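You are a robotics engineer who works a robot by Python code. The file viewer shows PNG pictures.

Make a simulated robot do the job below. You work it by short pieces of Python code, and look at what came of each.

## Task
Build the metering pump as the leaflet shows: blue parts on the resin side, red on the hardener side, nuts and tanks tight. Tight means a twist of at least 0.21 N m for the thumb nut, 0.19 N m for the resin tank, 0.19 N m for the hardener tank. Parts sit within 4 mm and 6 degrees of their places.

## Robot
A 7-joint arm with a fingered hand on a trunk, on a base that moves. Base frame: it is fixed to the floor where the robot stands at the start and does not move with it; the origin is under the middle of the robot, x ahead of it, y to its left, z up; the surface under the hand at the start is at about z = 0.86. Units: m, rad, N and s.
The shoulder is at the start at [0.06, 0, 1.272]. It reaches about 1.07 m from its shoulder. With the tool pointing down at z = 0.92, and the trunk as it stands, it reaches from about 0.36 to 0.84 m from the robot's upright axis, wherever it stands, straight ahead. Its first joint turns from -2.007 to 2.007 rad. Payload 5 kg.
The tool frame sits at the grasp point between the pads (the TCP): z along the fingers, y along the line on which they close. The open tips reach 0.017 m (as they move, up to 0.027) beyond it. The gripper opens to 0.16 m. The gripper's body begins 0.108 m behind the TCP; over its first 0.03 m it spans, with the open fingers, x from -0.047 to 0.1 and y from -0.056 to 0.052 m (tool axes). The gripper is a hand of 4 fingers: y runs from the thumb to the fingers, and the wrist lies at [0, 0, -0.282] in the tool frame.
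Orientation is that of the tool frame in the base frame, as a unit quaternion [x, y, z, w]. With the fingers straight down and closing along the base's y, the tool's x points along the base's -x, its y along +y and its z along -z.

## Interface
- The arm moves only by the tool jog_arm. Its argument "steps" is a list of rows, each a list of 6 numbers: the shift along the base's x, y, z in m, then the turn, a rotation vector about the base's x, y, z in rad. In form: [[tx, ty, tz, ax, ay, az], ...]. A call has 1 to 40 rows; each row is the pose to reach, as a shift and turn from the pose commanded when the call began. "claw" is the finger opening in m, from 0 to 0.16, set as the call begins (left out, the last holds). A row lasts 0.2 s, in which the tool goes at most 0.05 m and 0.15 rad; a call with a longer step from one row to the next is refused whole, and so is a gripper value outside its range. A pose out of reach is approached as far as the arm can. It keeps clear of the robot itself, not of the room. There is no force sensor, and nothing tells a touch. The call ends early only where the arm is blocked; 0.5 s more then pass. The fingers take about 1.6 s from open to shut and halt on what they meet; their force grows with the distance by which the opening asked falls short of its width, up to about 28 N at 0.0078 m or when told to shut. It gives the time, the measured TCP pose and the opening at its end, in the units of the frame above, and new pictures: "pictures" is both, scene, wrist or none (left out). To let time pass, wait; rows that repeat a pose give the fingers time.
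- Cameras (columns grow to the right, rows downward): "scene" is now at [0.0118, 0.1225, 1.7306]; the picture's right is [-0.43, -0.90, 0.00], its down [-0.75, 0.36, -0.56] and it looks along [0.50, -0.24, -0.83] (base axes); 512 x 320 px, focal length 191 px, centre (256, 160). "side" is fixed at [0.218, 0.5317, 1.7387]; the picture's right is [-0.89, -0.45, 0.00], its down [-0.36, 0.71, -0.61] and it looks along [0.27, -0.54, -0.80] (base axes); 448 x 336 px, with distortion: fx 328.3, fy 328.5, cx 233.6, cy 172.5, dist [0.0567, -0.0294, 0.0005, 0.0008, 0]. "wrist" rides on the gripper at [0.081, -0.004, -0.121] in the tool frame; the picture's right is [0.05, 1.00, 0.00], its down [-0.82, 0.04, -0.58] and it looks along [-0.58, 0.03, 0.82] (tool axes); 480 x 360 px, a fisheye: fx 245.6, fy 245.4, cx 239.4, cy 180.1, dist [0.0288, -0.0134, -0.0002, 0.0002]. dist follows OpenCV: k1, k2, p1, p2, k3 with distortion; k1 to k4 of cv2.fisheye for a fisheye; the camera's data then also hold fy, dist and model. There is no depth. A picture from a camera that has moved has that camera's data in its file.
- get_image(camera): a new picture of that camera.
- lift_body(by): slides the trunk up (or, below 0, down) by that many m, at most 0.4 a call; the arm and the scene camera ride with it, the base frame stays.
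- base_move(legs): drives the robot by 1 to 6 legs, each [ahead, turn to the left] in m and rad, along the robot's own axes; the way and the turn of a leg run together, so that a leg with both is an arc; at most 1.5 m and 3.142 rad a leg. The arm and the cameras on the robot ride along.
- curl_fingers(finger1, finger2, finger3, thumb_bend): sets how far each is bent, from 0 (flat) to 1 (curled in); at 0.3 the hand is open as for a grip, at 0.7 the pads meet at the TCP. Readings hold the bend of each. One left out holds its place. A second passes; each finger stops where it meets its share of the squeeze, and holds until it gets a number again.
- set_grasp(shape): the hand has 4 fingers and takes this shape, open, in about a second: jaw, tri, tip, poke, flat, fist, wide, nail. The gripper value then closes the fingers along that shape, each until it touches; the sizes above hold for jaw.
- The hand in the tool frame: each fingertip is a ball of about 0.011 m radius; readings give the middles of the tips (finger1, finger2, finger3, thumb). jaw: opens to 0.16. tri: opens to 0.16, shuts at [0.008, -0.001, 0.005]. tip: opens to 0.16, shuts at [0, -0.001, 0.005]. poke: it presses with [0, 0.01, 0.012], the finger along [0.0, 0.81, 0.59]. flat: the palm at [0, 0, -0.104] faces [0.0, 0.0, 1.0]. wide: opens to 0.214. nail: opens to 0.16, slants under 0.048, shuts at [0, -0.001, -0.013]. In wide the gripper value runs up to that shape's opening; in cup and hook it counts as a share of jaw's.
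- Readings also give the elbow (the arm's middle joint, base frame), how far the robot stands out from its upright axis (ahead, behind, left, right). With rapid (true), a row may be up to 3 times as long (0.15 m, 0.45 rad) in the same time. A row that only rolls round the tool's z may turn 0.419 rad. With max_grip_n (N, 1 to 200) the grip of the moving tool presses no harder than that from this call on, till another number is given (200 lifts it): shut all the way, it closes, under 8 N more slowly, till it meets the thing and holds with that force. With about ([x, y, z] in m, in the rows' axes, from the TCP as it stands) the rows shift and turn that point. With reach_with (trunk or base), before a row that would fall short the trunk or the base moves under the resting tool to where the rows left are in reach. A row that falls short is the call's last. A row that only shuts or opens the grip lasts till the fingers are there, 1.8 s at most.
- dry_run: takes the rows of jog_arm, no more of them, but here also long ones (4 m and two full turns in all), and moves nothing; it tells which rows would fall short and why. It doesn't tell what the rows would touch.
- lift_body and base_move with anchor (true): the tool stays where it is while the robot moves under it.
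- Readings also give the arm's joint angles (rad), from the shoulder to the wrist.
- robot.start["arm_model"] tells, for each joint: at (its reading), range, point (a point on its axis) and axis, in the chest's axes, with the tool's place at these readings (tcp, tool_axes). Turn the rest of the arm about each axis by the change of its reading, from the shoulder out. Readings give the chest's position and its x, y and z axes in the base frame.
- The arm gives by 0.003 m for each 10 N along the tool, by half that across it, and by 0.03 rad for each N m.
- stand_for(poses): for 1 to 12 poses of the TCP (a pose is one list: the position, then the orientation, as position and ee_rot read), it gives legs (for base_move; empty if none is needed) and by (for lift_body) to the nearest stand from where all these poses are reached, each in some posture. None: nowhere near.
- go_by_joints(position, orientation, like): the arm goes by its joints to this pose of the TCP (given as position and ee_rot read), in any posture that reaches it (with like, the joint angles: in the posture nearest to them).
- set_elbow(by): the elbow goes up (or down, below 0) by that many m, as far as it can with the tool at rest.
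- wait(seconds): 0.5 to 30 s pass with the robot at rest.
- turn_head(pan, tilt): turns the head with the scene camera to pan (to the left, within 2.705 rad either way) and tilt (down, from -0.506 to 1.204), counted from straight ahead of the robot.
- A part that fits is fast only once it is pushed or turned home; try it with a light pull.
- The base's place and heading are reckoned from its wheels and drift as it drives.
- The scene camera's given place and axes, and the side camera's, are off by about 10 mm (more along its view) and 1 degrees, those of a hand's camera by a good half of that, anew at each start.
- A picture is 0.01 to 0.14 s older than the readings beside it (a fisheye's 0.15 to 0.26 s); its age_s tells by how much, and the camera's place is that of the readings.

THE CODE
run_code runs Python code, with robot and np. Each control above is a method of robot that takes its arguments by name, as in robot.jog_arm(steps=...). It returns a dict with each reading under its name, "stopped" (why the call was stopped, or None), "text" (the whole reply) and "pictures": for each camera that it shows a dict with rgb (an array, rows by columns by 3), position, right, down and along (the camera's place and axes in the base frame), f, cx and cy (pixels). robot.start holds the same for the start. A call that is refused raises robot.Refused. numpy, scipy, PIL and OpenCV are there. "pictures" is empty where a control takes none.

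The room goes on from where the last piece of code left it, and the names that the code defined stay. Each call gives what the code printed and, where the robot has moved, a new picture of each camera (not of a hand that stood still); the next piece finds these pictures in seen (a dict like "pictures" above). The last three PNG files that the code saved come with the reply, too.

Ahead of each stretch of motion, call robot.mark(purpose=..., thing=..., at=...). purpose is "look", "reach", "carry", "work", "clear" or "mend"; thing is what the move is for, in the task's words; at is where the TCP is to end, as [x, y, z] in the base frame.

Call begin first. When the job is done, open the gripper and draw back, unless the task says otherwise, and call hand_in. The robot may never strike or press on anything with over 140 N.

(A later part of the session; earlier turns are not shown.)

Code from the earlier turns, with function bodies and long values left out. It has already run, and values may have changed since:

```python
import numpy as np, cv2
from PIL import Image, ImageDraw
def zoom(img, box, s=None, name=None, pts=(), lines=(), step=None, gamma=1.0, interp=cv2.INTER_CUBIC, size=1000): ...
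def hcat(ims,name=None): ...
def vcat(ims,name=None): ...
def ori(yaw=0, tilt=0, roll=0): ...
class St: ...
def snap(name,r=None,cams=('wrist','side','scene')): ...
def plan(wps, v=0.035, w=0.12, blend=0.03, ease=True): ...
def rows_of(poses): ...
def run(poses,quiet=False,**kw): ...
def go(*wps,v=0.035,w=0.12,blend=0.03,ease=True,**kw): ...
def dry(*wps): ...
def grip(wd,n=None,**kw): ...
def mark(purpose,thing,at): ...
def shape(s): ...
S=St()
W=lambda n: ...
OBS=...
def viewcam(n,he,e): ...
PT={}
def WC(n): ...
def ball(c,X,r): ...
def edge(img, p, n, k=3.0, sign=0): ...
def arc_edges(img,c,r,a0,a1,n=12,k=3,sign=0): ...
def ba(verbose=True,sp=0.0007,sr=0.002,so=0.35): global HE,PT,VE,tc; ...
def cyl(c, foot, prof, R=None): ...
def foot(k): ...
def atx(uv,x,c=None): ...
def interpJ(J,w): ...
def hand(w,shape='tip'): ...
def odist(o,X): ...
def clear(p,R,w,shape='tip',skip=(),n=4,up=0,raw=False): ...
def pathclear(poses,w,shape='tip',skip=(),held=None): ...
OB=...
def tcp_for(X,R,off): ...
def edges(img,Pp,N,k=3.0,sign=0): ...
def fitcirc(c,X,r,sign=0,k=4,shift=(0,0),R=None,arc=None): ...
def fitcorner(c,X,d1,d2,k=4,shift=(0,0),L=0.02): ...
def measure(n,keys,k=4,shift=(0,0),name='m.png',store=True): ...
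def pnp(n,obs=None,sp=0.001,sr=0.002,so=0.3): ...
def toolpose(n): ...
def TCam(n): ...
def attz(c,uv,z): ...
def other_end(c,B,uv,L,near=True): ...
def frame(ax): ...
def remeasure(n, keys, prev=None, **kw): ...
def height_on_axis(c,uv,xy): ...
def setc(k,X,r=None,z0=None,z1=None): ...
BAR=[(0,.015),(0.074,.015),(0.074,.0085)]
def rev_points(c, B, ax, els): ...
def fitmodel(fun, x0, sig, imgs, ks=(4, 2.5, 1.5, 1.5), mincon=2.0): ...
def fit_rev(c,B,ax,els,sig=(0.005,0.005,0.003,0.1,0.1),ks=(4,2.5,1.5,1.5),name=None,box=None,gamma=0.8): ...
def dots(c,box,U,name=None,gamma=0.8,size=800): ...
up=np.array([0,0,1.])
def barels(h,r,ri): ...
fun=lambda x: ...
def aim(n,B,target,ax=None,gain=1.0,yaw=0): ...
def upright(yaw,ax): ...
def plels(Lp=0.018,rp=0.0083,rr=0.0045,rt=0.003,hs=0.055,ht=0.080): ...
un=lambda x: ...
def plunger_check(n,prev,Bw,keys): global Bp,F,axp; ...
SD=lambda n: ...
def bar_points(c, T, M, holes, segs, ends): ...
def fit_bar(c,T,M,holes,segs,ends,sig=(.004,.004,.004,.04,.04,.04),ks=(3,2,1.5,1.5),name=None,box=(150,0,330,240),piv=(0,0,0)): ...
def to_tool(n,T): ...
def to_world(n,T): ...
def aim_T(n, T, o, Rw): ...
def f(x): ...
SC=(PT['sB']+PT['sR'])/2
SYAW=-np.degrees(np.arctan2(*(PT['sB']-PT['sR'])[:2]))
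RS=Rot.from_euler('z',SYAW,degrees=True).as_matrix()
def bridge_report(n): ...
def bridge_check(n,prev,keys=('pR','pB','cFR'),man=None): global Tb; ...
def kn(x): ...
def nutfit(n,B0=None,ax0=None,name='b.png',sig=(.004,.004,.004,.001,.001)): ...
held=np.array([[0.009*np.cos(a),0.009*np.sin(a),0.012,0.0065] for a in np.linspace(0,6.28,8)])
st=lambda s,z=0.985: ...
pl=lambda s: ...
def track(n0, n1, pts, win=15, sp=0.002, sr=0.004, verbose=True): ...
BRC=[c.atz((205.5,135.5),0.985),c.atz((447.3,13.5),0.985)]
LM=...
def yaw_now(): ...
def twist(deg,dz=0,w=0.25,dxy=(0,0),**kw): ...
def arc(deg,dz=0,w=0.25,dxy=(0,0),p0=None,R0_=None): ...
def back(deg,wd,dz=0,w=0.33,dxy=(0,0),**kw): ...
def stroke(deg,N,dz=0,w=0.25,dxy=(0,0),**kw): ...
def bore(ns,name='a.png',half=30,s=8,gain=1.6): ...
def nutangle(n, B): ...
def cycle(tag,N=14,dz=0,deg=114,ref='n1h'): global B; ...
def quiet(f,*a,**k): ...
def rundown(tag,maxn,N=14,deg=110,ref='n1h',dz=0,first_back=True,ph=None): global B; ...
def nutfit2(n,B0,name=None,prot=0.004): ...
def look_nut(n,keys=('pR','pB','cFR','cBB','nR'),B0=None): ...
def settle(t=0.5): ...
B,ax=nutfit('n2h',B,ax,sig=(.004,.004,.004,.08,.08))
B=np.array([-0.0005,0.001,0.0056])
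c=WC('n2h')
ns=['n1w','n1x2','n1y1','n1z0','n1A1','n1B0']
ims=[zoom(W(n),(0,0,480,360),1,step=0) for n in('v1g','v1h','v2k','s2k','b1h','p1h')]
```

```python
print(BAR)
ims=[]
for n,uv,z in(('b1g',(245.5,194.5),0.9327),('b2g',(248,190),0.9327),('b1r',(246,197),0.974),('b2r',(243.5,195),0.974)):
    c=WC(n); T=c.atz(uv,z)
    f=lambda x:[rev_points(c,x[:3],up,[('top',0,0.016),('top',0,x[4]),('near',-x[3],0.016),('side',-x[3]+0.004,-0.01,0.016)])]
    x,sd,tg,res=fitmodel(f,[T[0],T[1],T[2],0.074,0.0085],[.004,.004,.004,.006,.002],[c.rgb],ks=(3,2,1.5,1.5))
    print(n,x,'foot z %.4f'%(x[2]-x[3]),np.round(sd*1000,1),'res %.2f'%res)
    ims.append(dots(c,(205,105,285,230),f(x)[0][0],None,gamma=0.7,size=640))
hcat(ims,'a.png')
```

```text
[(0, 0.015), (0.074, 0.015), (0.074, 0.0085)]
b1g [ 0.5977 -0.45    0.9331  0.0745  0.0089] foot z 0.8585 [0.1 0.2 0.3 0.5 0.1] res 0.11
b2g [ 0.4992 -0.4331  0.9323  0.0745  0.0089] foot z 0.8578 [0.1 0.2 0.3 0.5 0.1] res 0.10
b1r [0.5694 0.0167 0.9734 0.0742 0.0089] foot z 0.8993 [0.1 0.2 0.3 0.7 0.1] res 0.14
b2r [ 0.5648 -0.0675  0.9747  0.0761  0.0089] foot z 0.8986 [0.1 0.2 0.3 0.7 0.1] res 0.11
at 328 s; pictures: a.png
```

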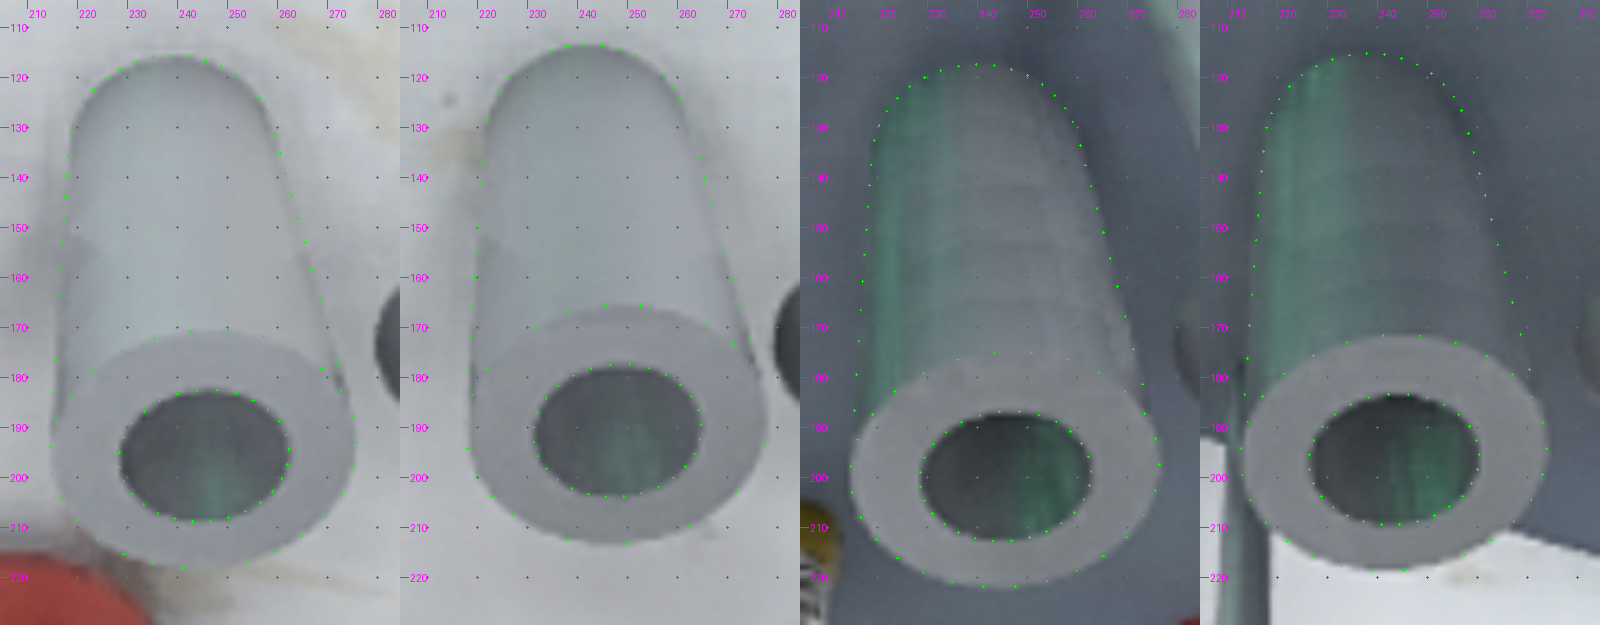

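```python
def holez(n,xy,z0=0.986,r=0.0058):
    c=WC(n)
    f=lambda x:[rev_points(c,np.array([xy[0]+x[1],xy[1]+x[2],x[0]]),up,[('near',0,r)])]
    best=None
    for z in z0+np.array([-0.002,0,0.002,0.004,0.006,0.008,0.010,0.012]):
        U,N=f([z,0,0])[0]; cen=c.proj(np.array([xy[0],xy[1],z])); sg=np.sign(((U-cen)*N).sum(1))[:,None]
        d,mx=edges(c.rgb,U,N*sg,1.5,1); sc=np.mean(mx*np.exp(-d**2/2))
        if best is None or sc>best[0]: best=(sc,z)
    x,sd,tg,res=fitmodel(f,[best[1],0,0],[0.01,0.0003,0.0003],[c.rgb],ks=(1.5,1.2,1))
    return x[0],f(x)[0][0]
ims=[]
for n in ['n1h','n1s','n1u2','n1v2','n1v3','n1w','n1x1','n1x2','n1y0','n1y1','n1z0','n1A0','n1A1','n1B0']:
    zb,Ub=holez(n,(0.5695,0.0162)); zr,Ur=holez(n,(0.5647,-0.0666))
    print(n,'B %.4f R %.4f'%(zb,zr))
    if n in('n1h','n1w','n1x2','n1y1','n1A0','n1B0'):
        m=Ub.mean(0); m2=Ur.mean(0)
        ims.append(vcat([dots(WC(n),(m[0]-12,m[1]-14,m[0]+18,m[1]+16),Ub,None,size=240),dots(WC(n),(m2[0]-15,m2[1]-10,m2[0]+15,m2[1]+20),Ur,None,size=240)]))
hcat(ims,'a.png')
hcat([zoom(W('v1g'),(195,57,227,89),14,gamma=0.7),zoom(W('v1g'),(292,54,326,88),14,gamma=0.7),zoom(W('v1g'),(427,69,459,101),14,gamma=0.7)],'b.png')
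```

```text
n1h B 0.9851 R 0.9833
n1s B 0.9851 R 0.9835
n1u2 B 0.9850 R 0.9836
n1v2 B 0.9851 R 0.9834
n1v3 B 0.9851 R 0.9836
n1w B 0.9852 R 0.9835
n1x1 B 0.9849 R 0.9834
n1x2 B 0.9853 R 0.9831
n1y0 B 0.9858 R 0.9826
n1y1 B 0.9865 R 0.9820
n1z0 B 0.9885 R 0.9820
n1A0 B 0.9905 R 0.9831
n1A1 B 0.9929 R 0.9844
n1B0 B 0.9957 R 0.9867
at 328 s; pictures: a.png, b.png
```

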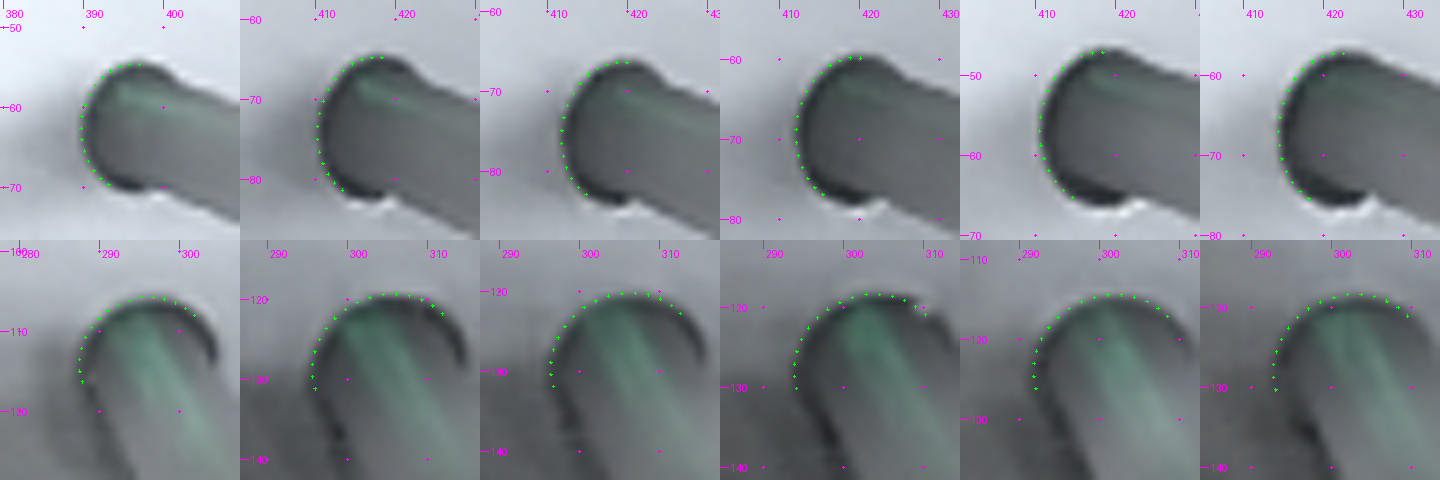

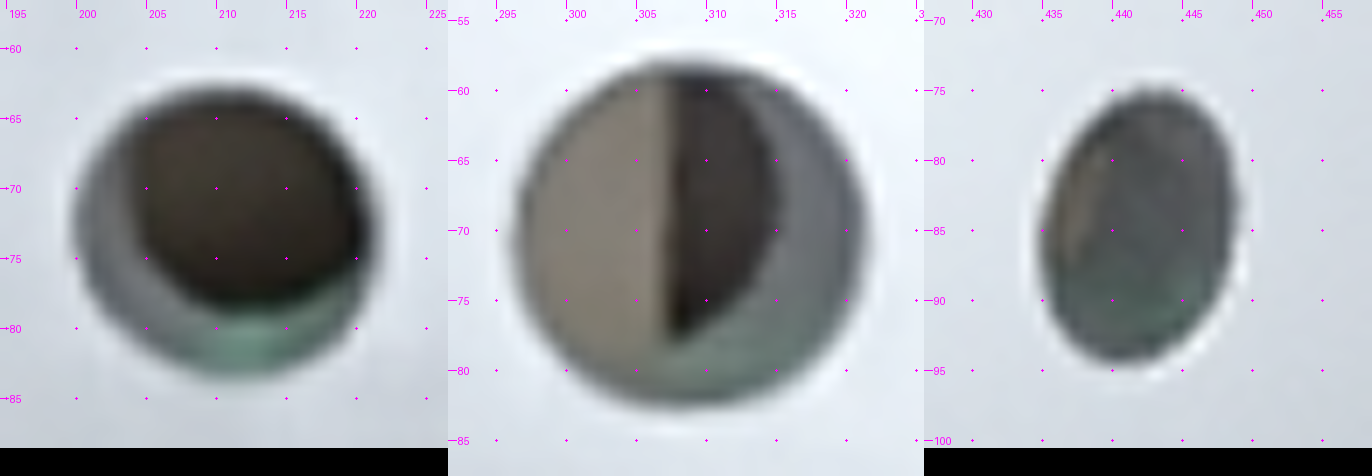

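```python
OB['bridge']=('b',SC[0],SC[1],0.0197,0.105,SYAW,0.974,1.004)
OB['base']=('b',0.5945,-0.0268,0.103,0.118,-3.55,0.86,0.866); OB['plate']=('b',0.5938,-0.0270,0.097,0.105,-3.55,0.86,0.899)
best=[]
for x in np.arange(0.47,0.64,0.02):
    for y in (0.135,0.15,0.165):
        for yw in range(-150,1,15):
            d=clear([x,y,0.879],ori(yw),0.044,'tip',skip=('table','card'),raw=True)
            best.append((round(d*1000),round(x,3),y,yw))
print(sorted(best,reverse=True)[:25])
for yw in(-15,-39,-60,-90): print(yw,clear([0.55,0.155,0.879],ori(yw),0.044,'tip',skip=('table',)))
```

```text
[(48, np.float64(0.49), 0.165, -75), (43, np.float64(0.47), 0.15, -75), (39, np.float64(0.49), 0.165, -90), (38, np.float64(0.47), 0.165, -90), (36, np.float64(0.47), 0.165, -75), (33, np.float64(0.49), 0.15, -75), (31, np.float64(0.51), 0.165, -75), (31, np.float64(0.47), 0.135, -75), (30, np.float64(0.49), 0.15, -60), (30, np.float64(0.49), 0.135, -60), (30, np.float64(0.47), 0.135, -60), (29, np.float64(0.51), 0.165, -60), (28, np.float64(0.51), 0.165, -90), (28, np.float64(0.51), 0.15, -60), (28, np.float64(0.51), 0.15, -75), (26, np.float64(0.49), 0.15, -90), (26, np.float64(0.47), 0.15, -90), (25, np.float64(0.49), 0.165, -60), (24, np.float64(0.53), 0.165, -45), (23, np.float64(0.63), 0.15, -105), (21, np.float64(0.61), 0.165, 0), (21, np.float64(0.61), 0.165, -105), (21, np.float64(0.53), 0.15, -75), (20, np.float64(0.57), 0.165, -15), (20, np.float64(0.51), 0.165, -45)]
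-15 card/f2_tip -1 bat1/f1_tip 10 bridge/palm 11 plate/th 11
-39 card/f2_tip 2 bridge/palm 5 block/f3_tip 11 plate/th 18
-60 block/f3_tip -5 card/f2_tip 8 bridge/palm 17 base/th_tip 28
-90 block/f1_tip -4 card/f2_tip 22 bridge/palm 24 base/f3_tip 34
at 328 s; pictures: none, as the robot has not moved
```

```python
PK=np.array([0.475,0.140]); Rk=ori(-85)
print(clear([PK[0],PK[1],0.879],Rk,0.044,'tip',skip=('table',),n=5))
wps=[(S.cp+[-0.002,0.004,0.022],S.cR),((0.50,0.125,1.045),ori(-70)),((PK[0],PK[1],0.99),Rk),((PK[0],PK[1],0.889),Rk)]
poses=plan(wps,v=0.028,w=0.12,blend=0.015)
print(pathclear(poses,0.026,'tip',skip=('table',),held=held))
mark('mend','thumb nut',[PK[0],PK[1],0.880])
run(poses); settle()
snap('n2p'); c=WC('n2p')
zoom(c,(0,0,480,360),2,'a.png',step=20,pts=[c.proj(PT[k]) for k in('pR','pB','cBR','cBB','cFR','cFB','sB','sR','nR','nB','kB','kF')])
nutfit('n2p',B,ax,sig=(.004,.004,.004,.08,.08),name=None)
```

```text
card/f1_tip 15 bridge/f3 27 base/f3_tip 27 plate/f3 29 studB/f3 40
bridge/held@0 8 plBt/th@0 12 studB/held@0 12 plB/th_tip@0 13 card/f1_tip@13 24 of 14 rows
t=331.3 stop None p [0.4765 0.1398 0.8891] err mm [ 1.5 -0.2  0.1] rot err mrad [-3.1  5.5  4.7] w 0.0256 bend [0.27, 0.65, 0.28, 0.63]
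   tips [[0.0294, 0.0948, 0.0051], [-0.0003, 0.0225, 0.0059], [-0.0304, 0.0935, 0.0038], [0.0001, -0.0246, 0.0034]] J [-0.124, 0.74, 0.223, 2.121, -0.574, 0.384, 0.559] chest [0.0002, -0.0002, 1.2711]
fit B [-0.0011  0.0014  0.0067] ax [ 0.0968  0.0411 -0.9945] sd [ 0.4  0.1  0.6 21.7 23.3] res 0.37
at 332 s; pictures: scene, wrist, side, a.png
```

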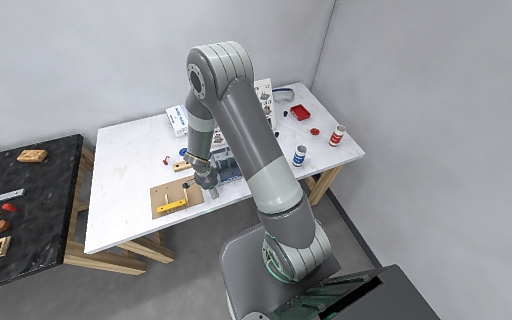

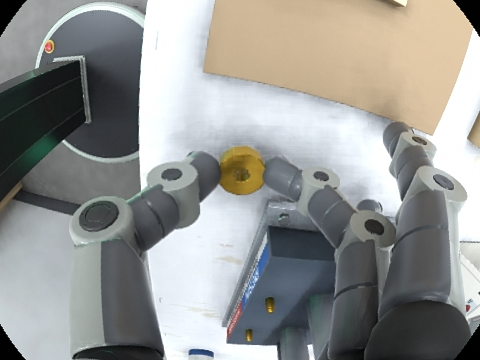

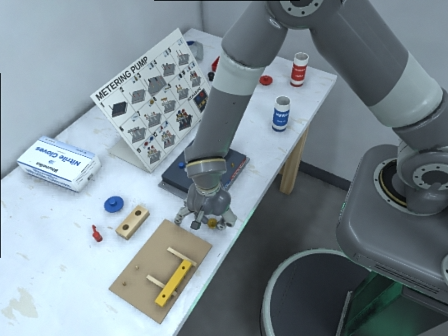

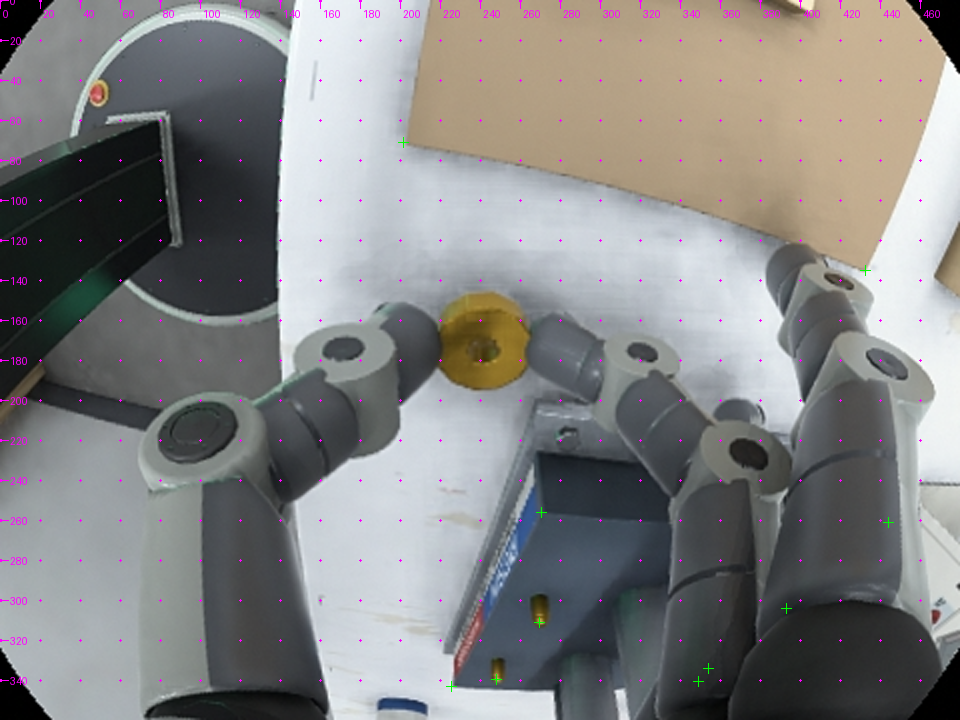

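```python
go((S.cp+[0,0,-0.0092],S.cR),v=0.004,quiet=True); grip(0.044); settle(); snap('n2r'); Bk,_=nutfit('n2r',[0,0.001,0.006],None,name=None)
p,R=toolpose('n2r'); NK=p+R.apply(Bk); print('parked at',NK,nutangle('n2r',Bk)); CPK=(S.cp.copy(),S.cR)
OB['nut2']=('c',NK[0],NK[1],0.015,0.86,0.874)
Ru=ori(-149); tg=np.array([0.5623,-0.1127,1.0012])
wps=[(S.cp+[0,0,0.12],S.cR),((0.478,0.06,1.075),ori(-100)),((0.53,-0.10,1.10),ori(-140)),(tg+[0,0,0.07],Ru),(tg+[0,0,0.012],Ru)]
poses=plan(wps,v=0.034,w=0.12,blend=0.02)
print(pathclear(poses[1:],0.044,'tip',skip=('table',)))
mark('mend','thumb nut',tg)
run(poses); settle()
snap('u0'); c=WC('u0')
zoom(c,(0,0,480,360),2,'a.png',step=20,pts=[c.proj(PT[k]) for k in('pR','pB','cBR','cBB','cFR','cFB','sB','sR','nR','nB')])
```

```text
t=334.7 stop None p [0.4747 0.1406 0.8792] err mm [-0.3  0.6 -0.6] rot err mrad [-2.9  2.7 -3.8] w 0.044 bend [0.02, 0.59, 0.03, 0.59]
   tips [[0.0299, 0.1235, -0.0152], [0.0002, 0.0319, 0.006], [-0.0308, 0.1209, -0.0127], [0.0001, -0.0335, 0.0041]] J [-0.143, 0.761, 0.204, 2.117, -0.572, 0.356, 0.583] chest [0.0001, -0.0001, 1.2711]
fit B [0.0003 0.0008 0.006 ] ax [-0.0026 -0.003  -1.    ] sd [0.3 0.1 0.5 1.  1. ] res 0.28
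parked at [0.4729 0.1408 0.8729] (np.float64(7.1), np.float64(27.8), 0.19)
bridge/th_tip@16 -8 plR/th_tip@16 8 nutR/f2_tip@16 8 plRt/th_tip@15 10 studR/f2_tip@16 17 of 17 rows
t=339.3 stop None p [ 0.5609 -0.1127  1.013 ] err mm [-1.4  0.  -0.2] rot err mrad [-2.5  1.4 -2.6] w 0.0442 bend [0.02, 0.59, 0.01, 0.59]
   tips [[0.0301, 0.1239, -0.015], [-0.0007, 0.0333, 0.006], [-0.0304, 0.1251, -0.0153], [0.0001, -0.0335, 0.0041]] J [0.325, 0.565, 0.126, 1.915, -0.314, 0.778, 0.7] chest [0.0002, -0.0003, 1.2713]
at 340 s; pictures: scene, wrist, side, a.png
```

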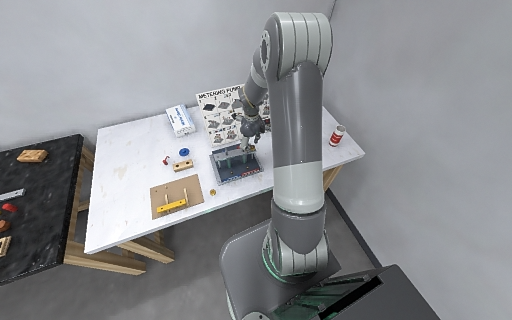

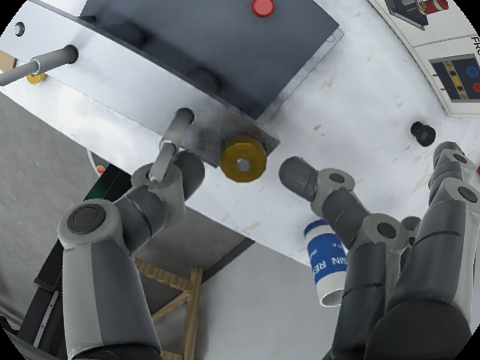

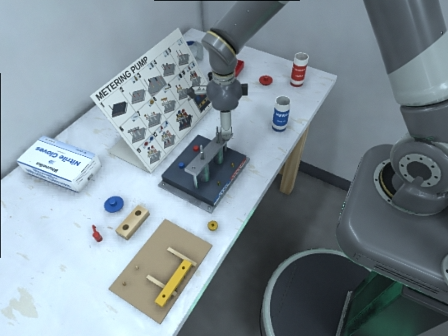

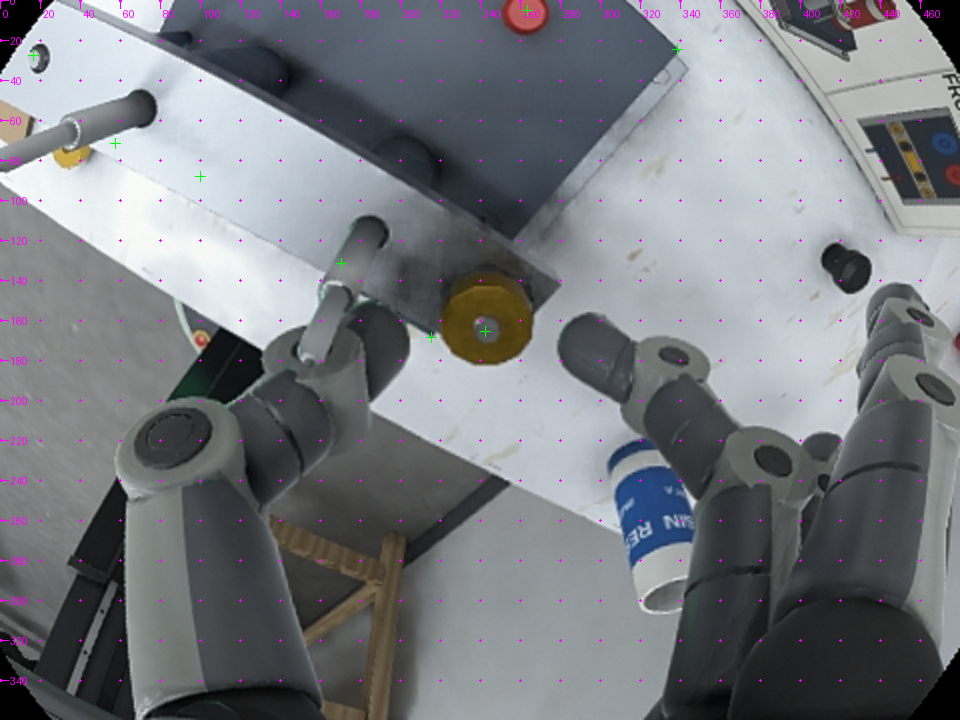

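```python
t=TCam('u0'); d=t.ray((243,160)); B0=t.pos+d*((0.017-t.pos[2])/d[2])
Bn=nutfit2('u0',B0,'b.png',prot=0.0045); print(nutangle('u0',Bn))
measure('u0',['pR','cBR'],k=4,name=None); OBS['u0']['sR']=(243.3,164.4); OBS['u0']['sB']=(17.6,29.3); pnp('u0'); p,R=toolpose('u0'); print(p+R.apply(Bn))
tg=S.cp+(np.array([0.5616,-0.1128,1.0003])+R.apply([0,-0.0005,0])-p); print(tg)
go((tg,S.cR),v=0.004,quiet=True); settle(); snap('u1'); B=nutfit2('u1',[0,0.001,0.005],None,prot=0.0045)
grip(0.0,28); settle(); snap('u2'); B=nutfit2('u2',B,None,prot=0.0045); print(nutangle('u2',B))
bore(['u1','u2'],half=45,s=7)
```

```text
fit B [-0.0001  0.0024  0.0184] ax [-0.0003  0.002  -1.    ] sd [0.4 0.1 0.7 1.1 1. ] res 0.32
(np.float64(14.2), np.float64(16.8), 0.17)
pR [262.9   5.7] d [-0.5  0.6] r 0.0074 res 0.04 con 29
cBR [339.5  24.9] d [0.9 0.3] r 0.0000 res 0.05 con 67
pnp u0 e [ 0.2  0.6  1.2  0.7  1.1 -4.3] sd [0.2 0.2 0.3 1.8 1.8 1.4] res {'pR': [0.4, -0.0], 'cBR': [-1.2, -0.3], 'sR': [-0.0, 0.8], 'sB': [0.1, -0.5]}
  true tcp [ 0.5592 -0.1116  1.0132] true-cmd mm [-3.1  1.1 -0. ] rot mrad [-0.9 -0.9 -3.9]
[ 0.5603 -0.1137  0.9948]
[ 0.5645 -0.1135  1.0003]
fit B [-0.0006  0.0011  0.0084] ax [ 0.0018 -0.0058 -1.    ] sd [0.4 0.1 0.7 1.1 1. ] res 0.37
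t=343.9 stop None p [ 0.5635 -0.1112  1.0017] err mm [-1.   2.3  1.4] rot err mrad [ 1.4  2.5 -2.6] w 0.0244 bend [0.14, 0.64, 0.14, 0.64]
   tips [[0.0303, 0.1102, -0.0026], [0.0, 0.0226, 0.006], [-0.0308, 0.1107, -0.0039], [-0.0002, -0.0222, 0.0029]] J [0.323, 0.59, 0.126, 1.906, -0.307, 0.759, 0.703] chest [-0.0006, -0.001, 1.2735]
fit B [-0.0021  0.0022  0.0076] ax [-0.0017 -0.0006 -1.    ] sd [0.5 0.1 0.7 1.1 1. ] res 0.38
(np.float64(14.6), np.float64(16.4), 0.16)
at 344 s; pictures: scene, wrist, side, b.png, a.png
```

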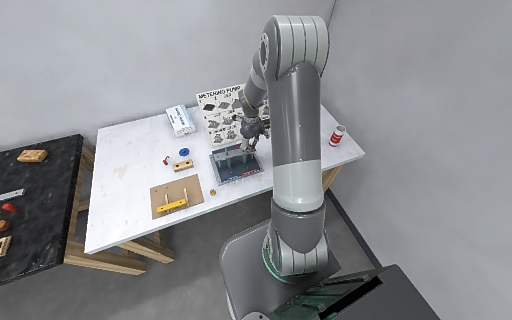

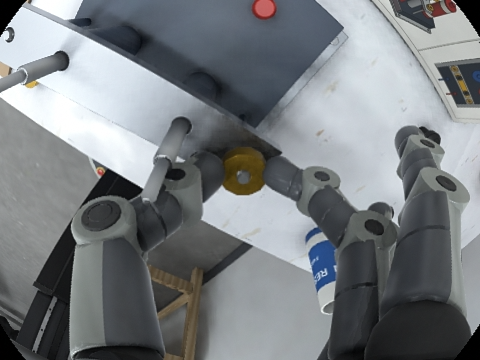

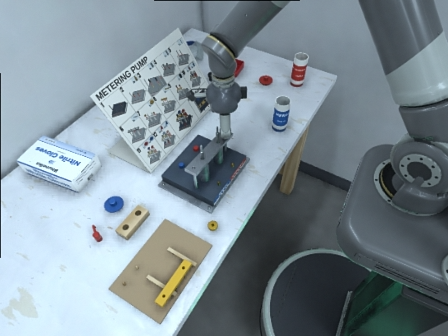

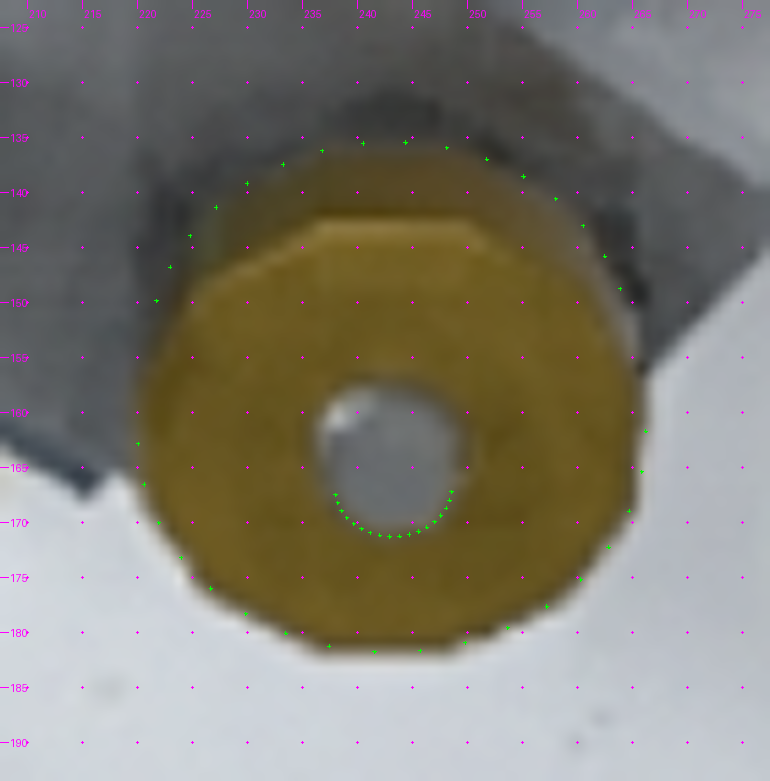

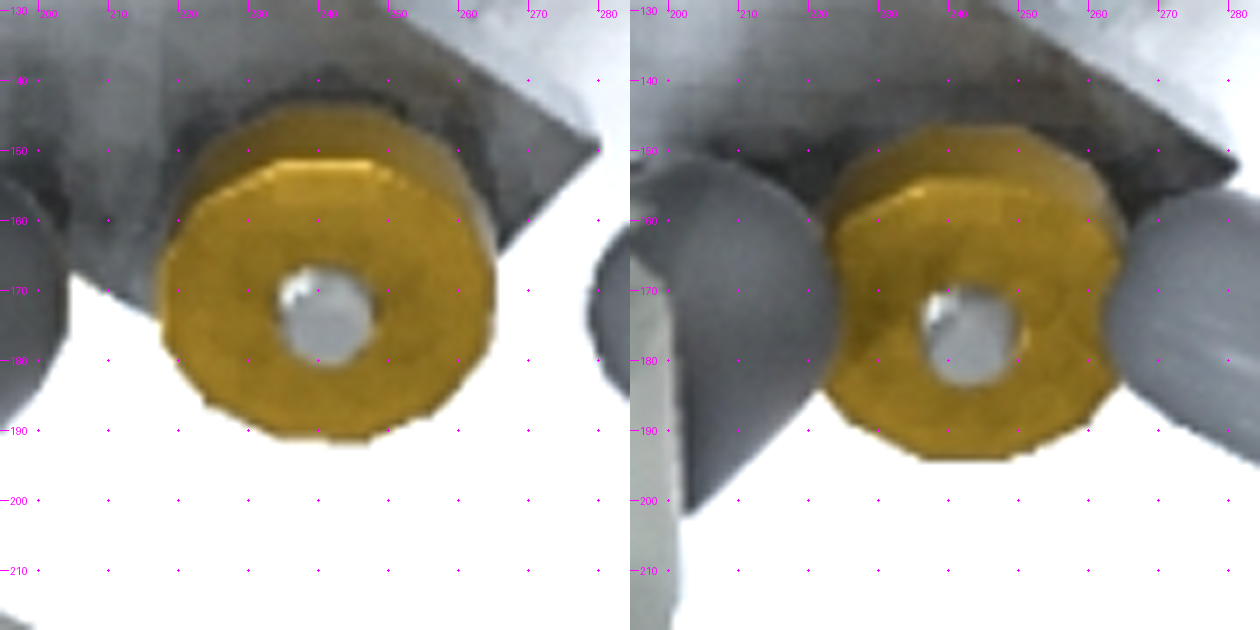

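```python
twist(35,0,w=0.08,dxy=(-0.001,0.0003)); settle(); look_nut('u3',keys=('pR','cBR','nR','cFR'))
bore(['u2','u3'],half=45,s=7)
```

```text
t=346.7 stop None p [ 0.5619 -0.1117  1.0019] err mm [-1.6  1.5  1.6] rot err mrad [ 3.4  2.2 -7. ] w 0.0244 bend [0.27, 0.64, 0.26, 0.64]
   tips [[0.0302, 0.0931, 0.0032], [0.0, 0.0226, 0.006], [-0.0298, 0.0953, 0.004], [-0.0002, -0.0222, 0.0029]] J [0.428, 0.6, 0.255, 1.909, -0.433, 0.77, 0.194] chest [-0.0006, -0.0009, 1.2735]
u3 yaw -114.0 tcp [ 0.5608 -0.1117  1.0009] B [-2.   2.3  6.9] phase tool 15.6 world 20.1 err read -7.0 true -6.1 w 0.0244 [0.0, 0.0226, 0.006] [-0.0002, -0.0222, 0.0029] J7 0.194
at 347 s; pictures: scene, wrist, side, a.png
```

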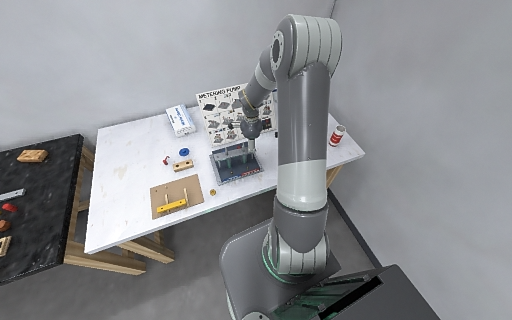

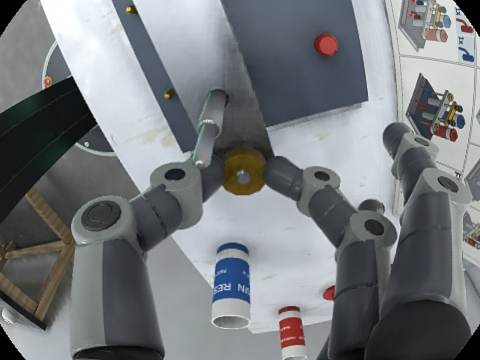

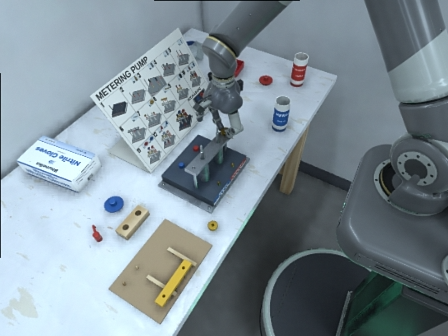

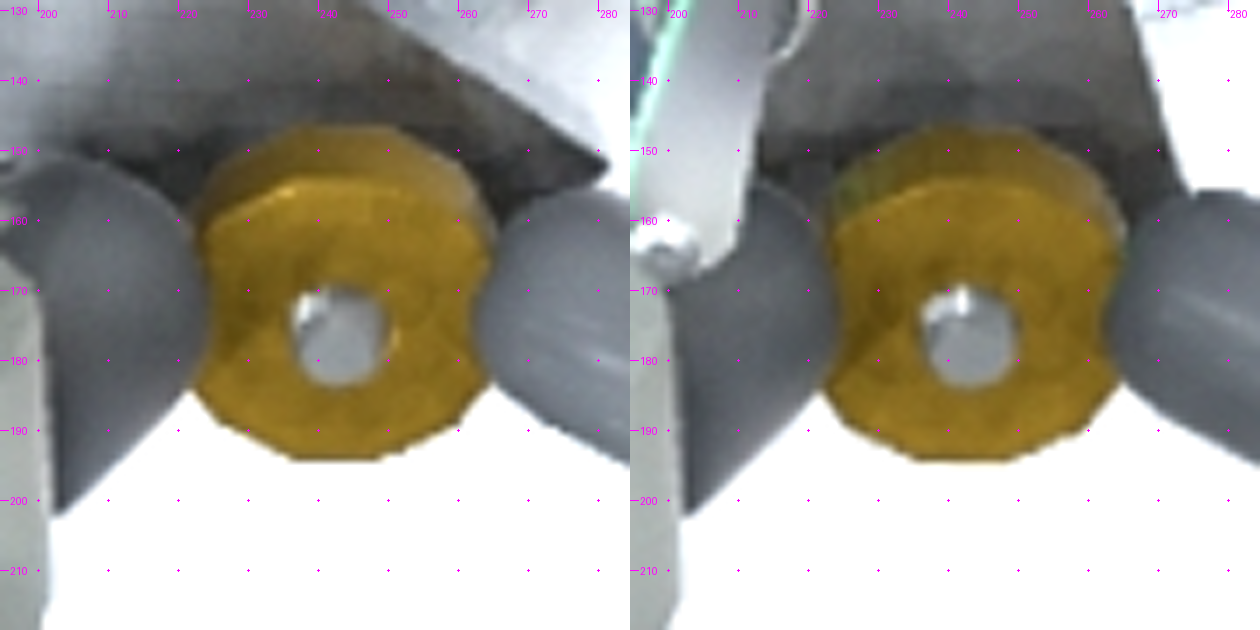

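```python
def bridge_now(n):
    settle(); snap(n); p,R=track('n1h',n,LM[:5]+LM[10:],verbose=False); Bn=quiet(nutfit2,n,[-0.001,0.001,0.006],None,0.003); ph=nutangle(n,Bn)
    zb,_=holez(n,(0.5695,0.0162)); zr,_=holez(n,(0.5647,-0.0666))
    print(n,'tcp',p,'B',np.round(Bn*1000,1),'phase',ph[0],ph[1],'bridge at B plunger %.4f R %.4f'%(zb,zr),'err',np.round((S.p-S.cp)*1000,1),'w',S.r['width'])
twist(77,0.0012,w=0.25,quiet=True,dxy=(-0.001,0.0003)); bridge_now('u4')
for i,dz in enumerate((0.0008,0.0006)):
    back(-113,0.042,dz,w=0.36,quiet=True); stroke(113,18,0.0002,w=0.3,quiet=True); bridge_now('u%d'%(5+i))
hcat([zoom(W(n),(395,5,480,100),5,step=0) for n in('u4','u5','u6')],'a.png')
```

```text
u4 tcp [ 0.5603 -0.1148  1.0017] B [-2.   1.8  7.2] phase 16.5 6.0 bridge at B plunger 0.9917 R 0.9857 err [-2.8 -0.8  0.9] w 0.0244
u5 tcp [ 0.5667 -0.1167  1.0022] B [  9.2  -1.1 -11.5] phase 19.8 2.8 bridge at B plunger 0.9913 R 0.9836 err [ 4.9 -1.7 -1.2] w 0.0272
u6 tcp [ 0.566  -0.1155  1.0036] B [ 7.3 -0.7 -9.8] phase 25.6 27.0 bridge at B plunger 0.9906 R 0.9833 err [ 3.8 -0.8  0.3] w 0.0272
at 368 s; pictures: scene, wrist, side, a.png
```

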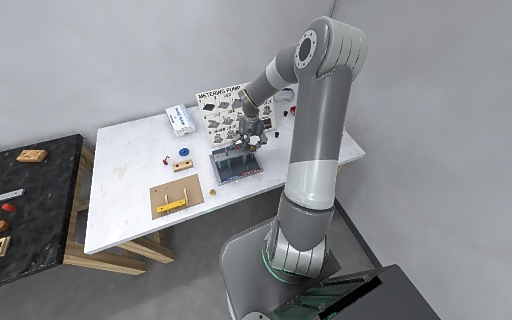

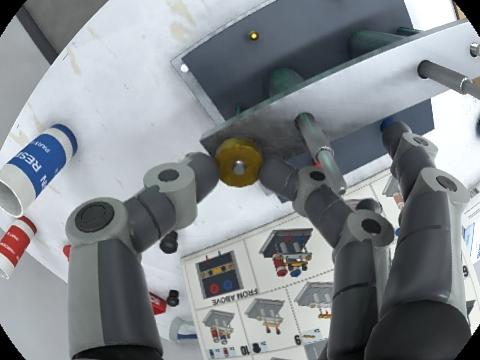

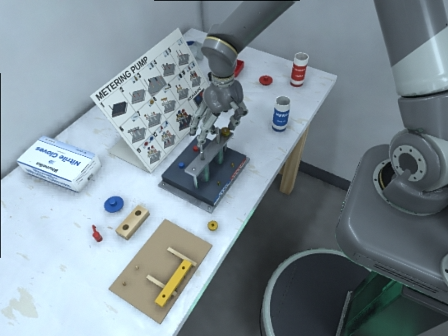

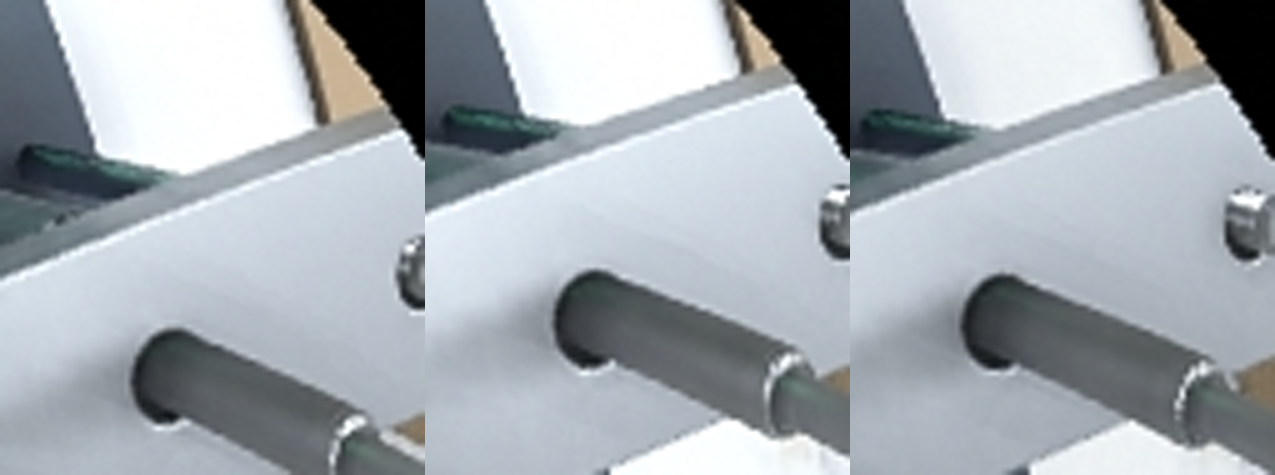

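```python
zoom(W('u6'),(170,95,350,225),6,'b.png',gamma=0.8)
run([(S.cp.copy(),S.cR),(S.cp+[0,0,0.002],S.cR)],claw=0.042); bridge_now('u7'); print(S.cp,yaw_now())
zoom(W('u7'),(170,0,480,225),4,'a.png',gamma=0.8)
```

```text
t=369.9 stop None p [ 0.5614 -0.1118  1.0042] err mm [-1.1  1.1 -1.1] rot err mrad [-3.2 -3.2 -1.5] w 0.0425 bend [0.02, 0.59, 0.01, 0.59]
   tips [[0.0308, 0.1248, -0.015], [0.0001, 0.0324, 0.0068], [-0.0301, 0.1244, -0.0144], [-0.0003, -0.0346, 0.0043]] J [0.66, 0.644, 0.545, 1.916, -0.712, 0.829, -0.963] chest [0.0003, -0.0, 1.2713]
u7 tcp [ 0.5619 -0.1134  1.0042] B [-1.1 -0.2  8.8] phase 23.7 29.3 bridge at B plunger 0.9897 R 0.9832 err [-0.9  1.1 -1.2] w 0.0425
[ 0.5625 -0.1129  1.0053] -36.99999999999998
at 370 s; pictures: scene, wrist, side, b.png, a.png
```

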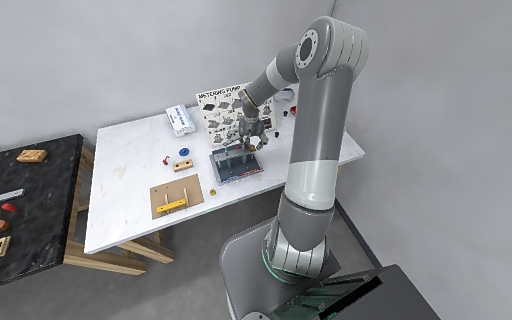

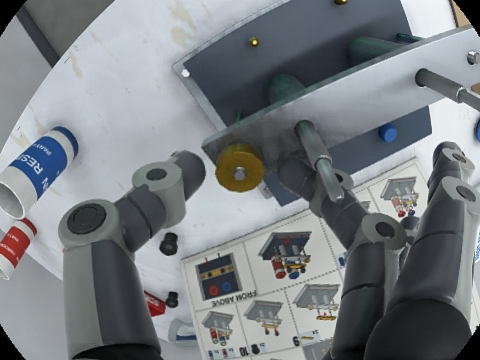

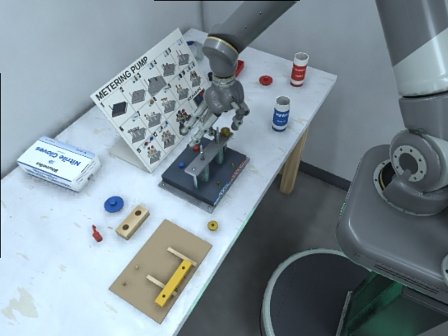

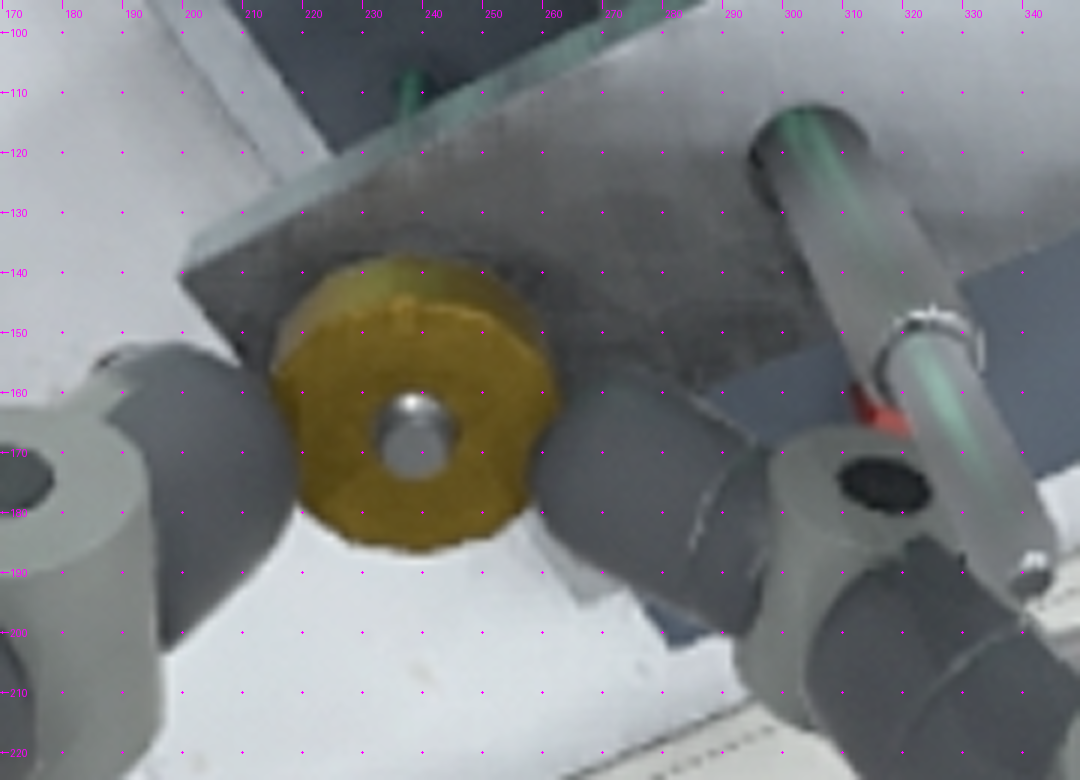

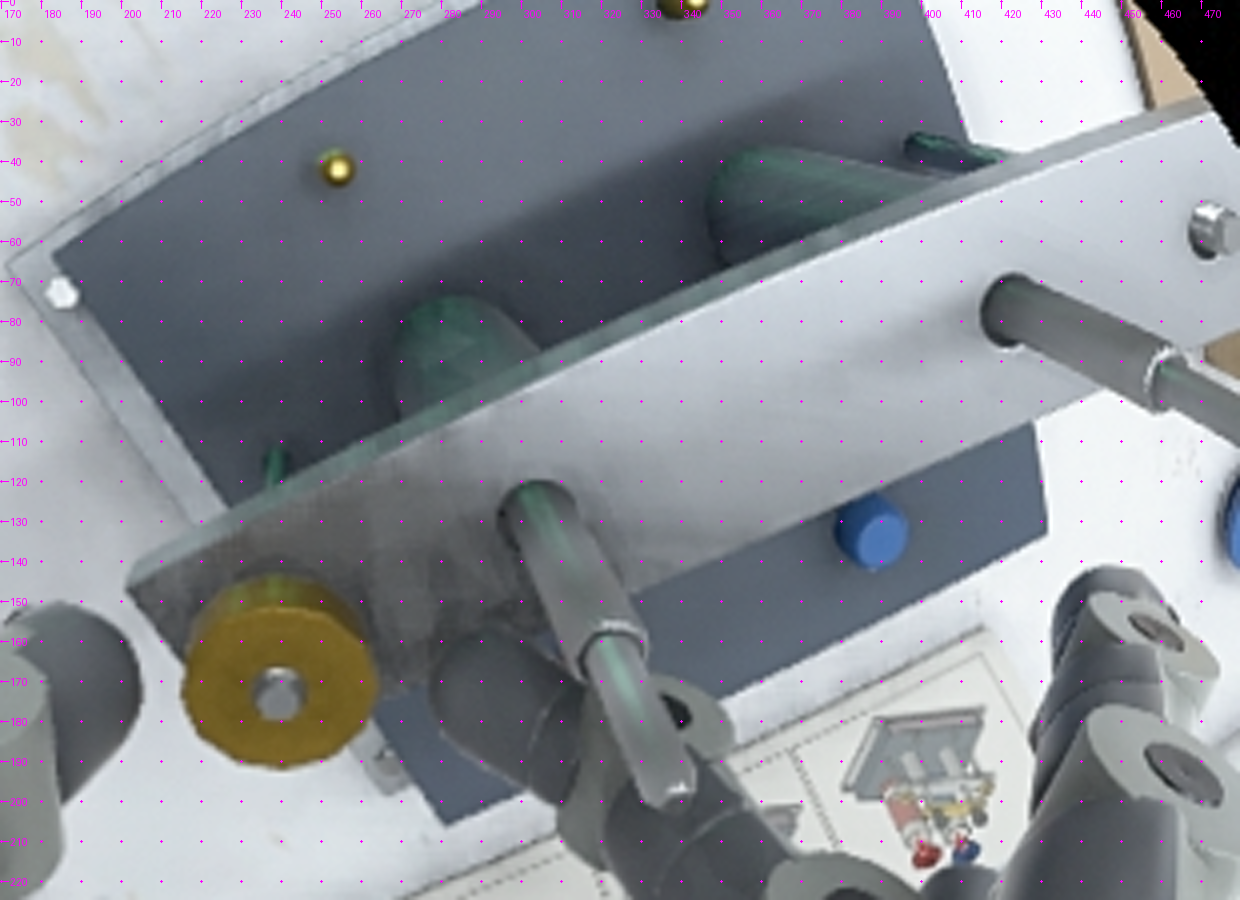

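```python
run(arc(-113,0.0005,0.36,dxy=(-0.0002,0.0)),quiet=True); stroke(113,14,0.0003,w=0.3,quiet=True); bridge_now('u8')
zoom(W('u8'),(170,0,480,225),4,'a.png',gamma=0.8)
```

```text
u8 tcp [ 0.5612 -0.1143  1.005 ] B [-0.9  0.7  9.6] phase 28.1 24.9 bridge at B plunger 0.9915 R 0.9828 err [-2.5 -0.  -1.3] w 0.024
at 376 s; pictures: scene, wrist, side, a.png
```

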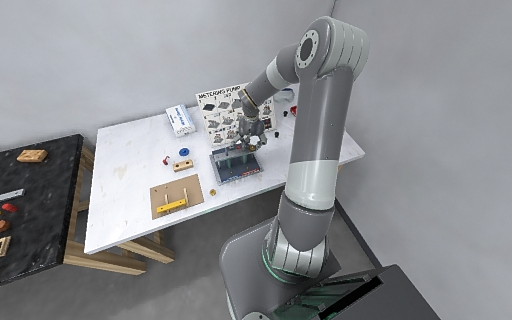

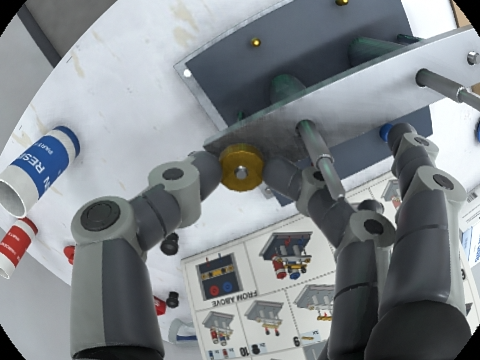

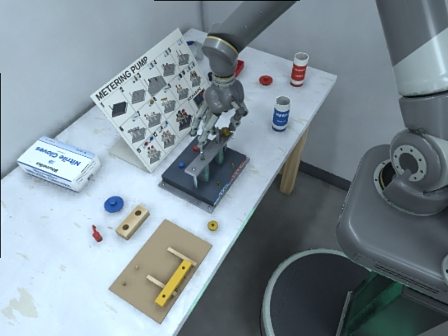

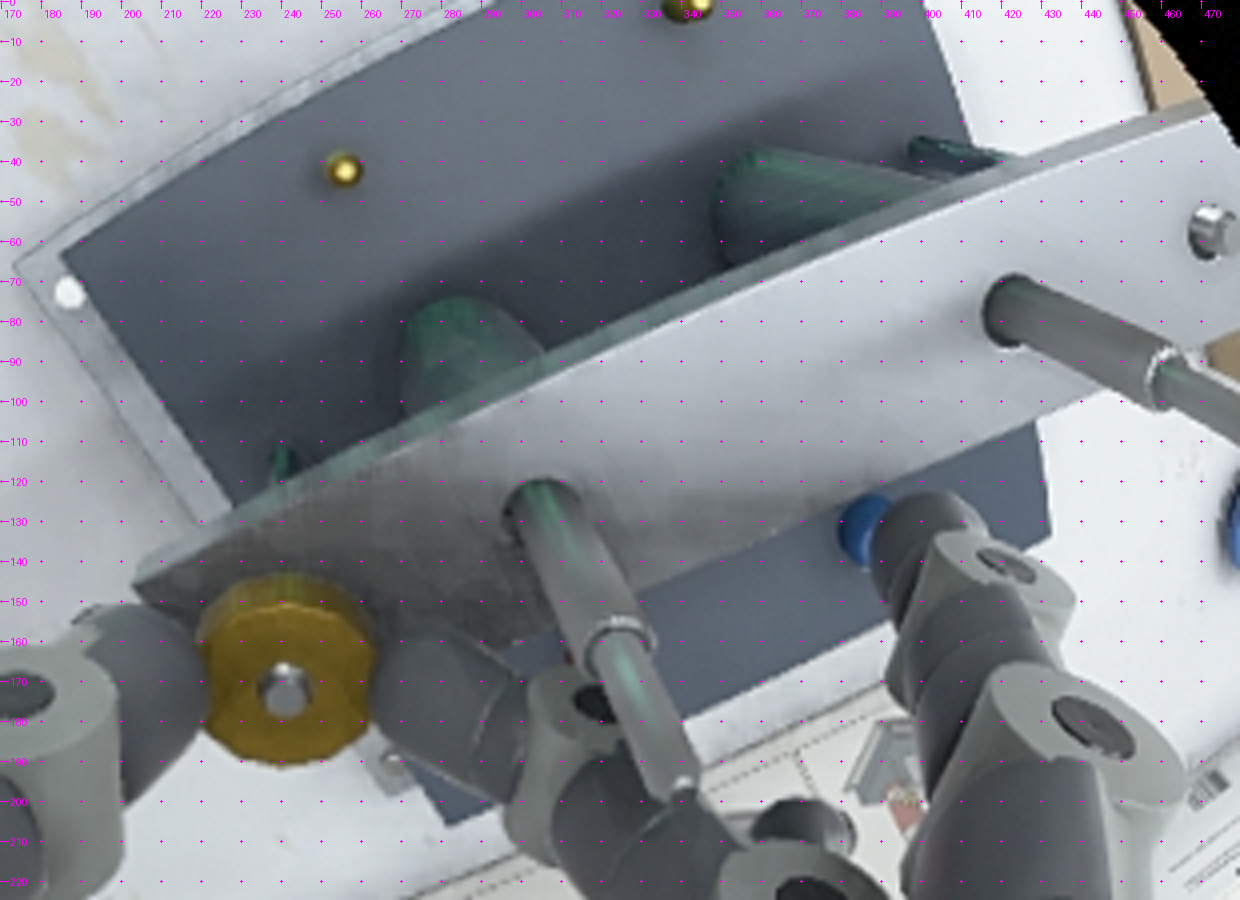

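```python
def crop_at(n,X,half,s,gain=1.0):
    u=WC(n).proj(X); im=np.clip(W(n).rgb.astype(float)*gain,0,255).astype(np.uint8); im=cv2.copyMakeBorder(im,20,20,20,20,0)
    M=np.array([[s,0,(half-u[0]-20)*s],[0,s,(half-u[1]-20)*s]],float)
    return Image.fromarray(cv2.warpAffine(im,M,(2*half*s,2*half*s),flags=cv2.INTER_CUBIC))
ns=['n1x2','n1y0','n1z0','n1B0','u4','u5','u7','u8']
vcat([hcat([crop_at(n,PT['sR'],11,8,1.5) for n in ns]),hcat([crop_at(n,PT['sB']-[0,0,0.006],11,8) for n in ns]),hcat([crop_at(n,np.array([0.5695,0.0162,0.99]),11,8) for n in ns]),hcat([crop_at(n,np.array([0.5647,-0.0666,0.987]),11,8,1.3) for n in ns])],'a.png')
hcat([zoom(SD(n),(178,150,218,192),8,step=10,gamma=0.85) for n in('n1g','u0','u4','u8')],'b.png')
```

```text
at 376 s; pictures: a.png, b.png
```

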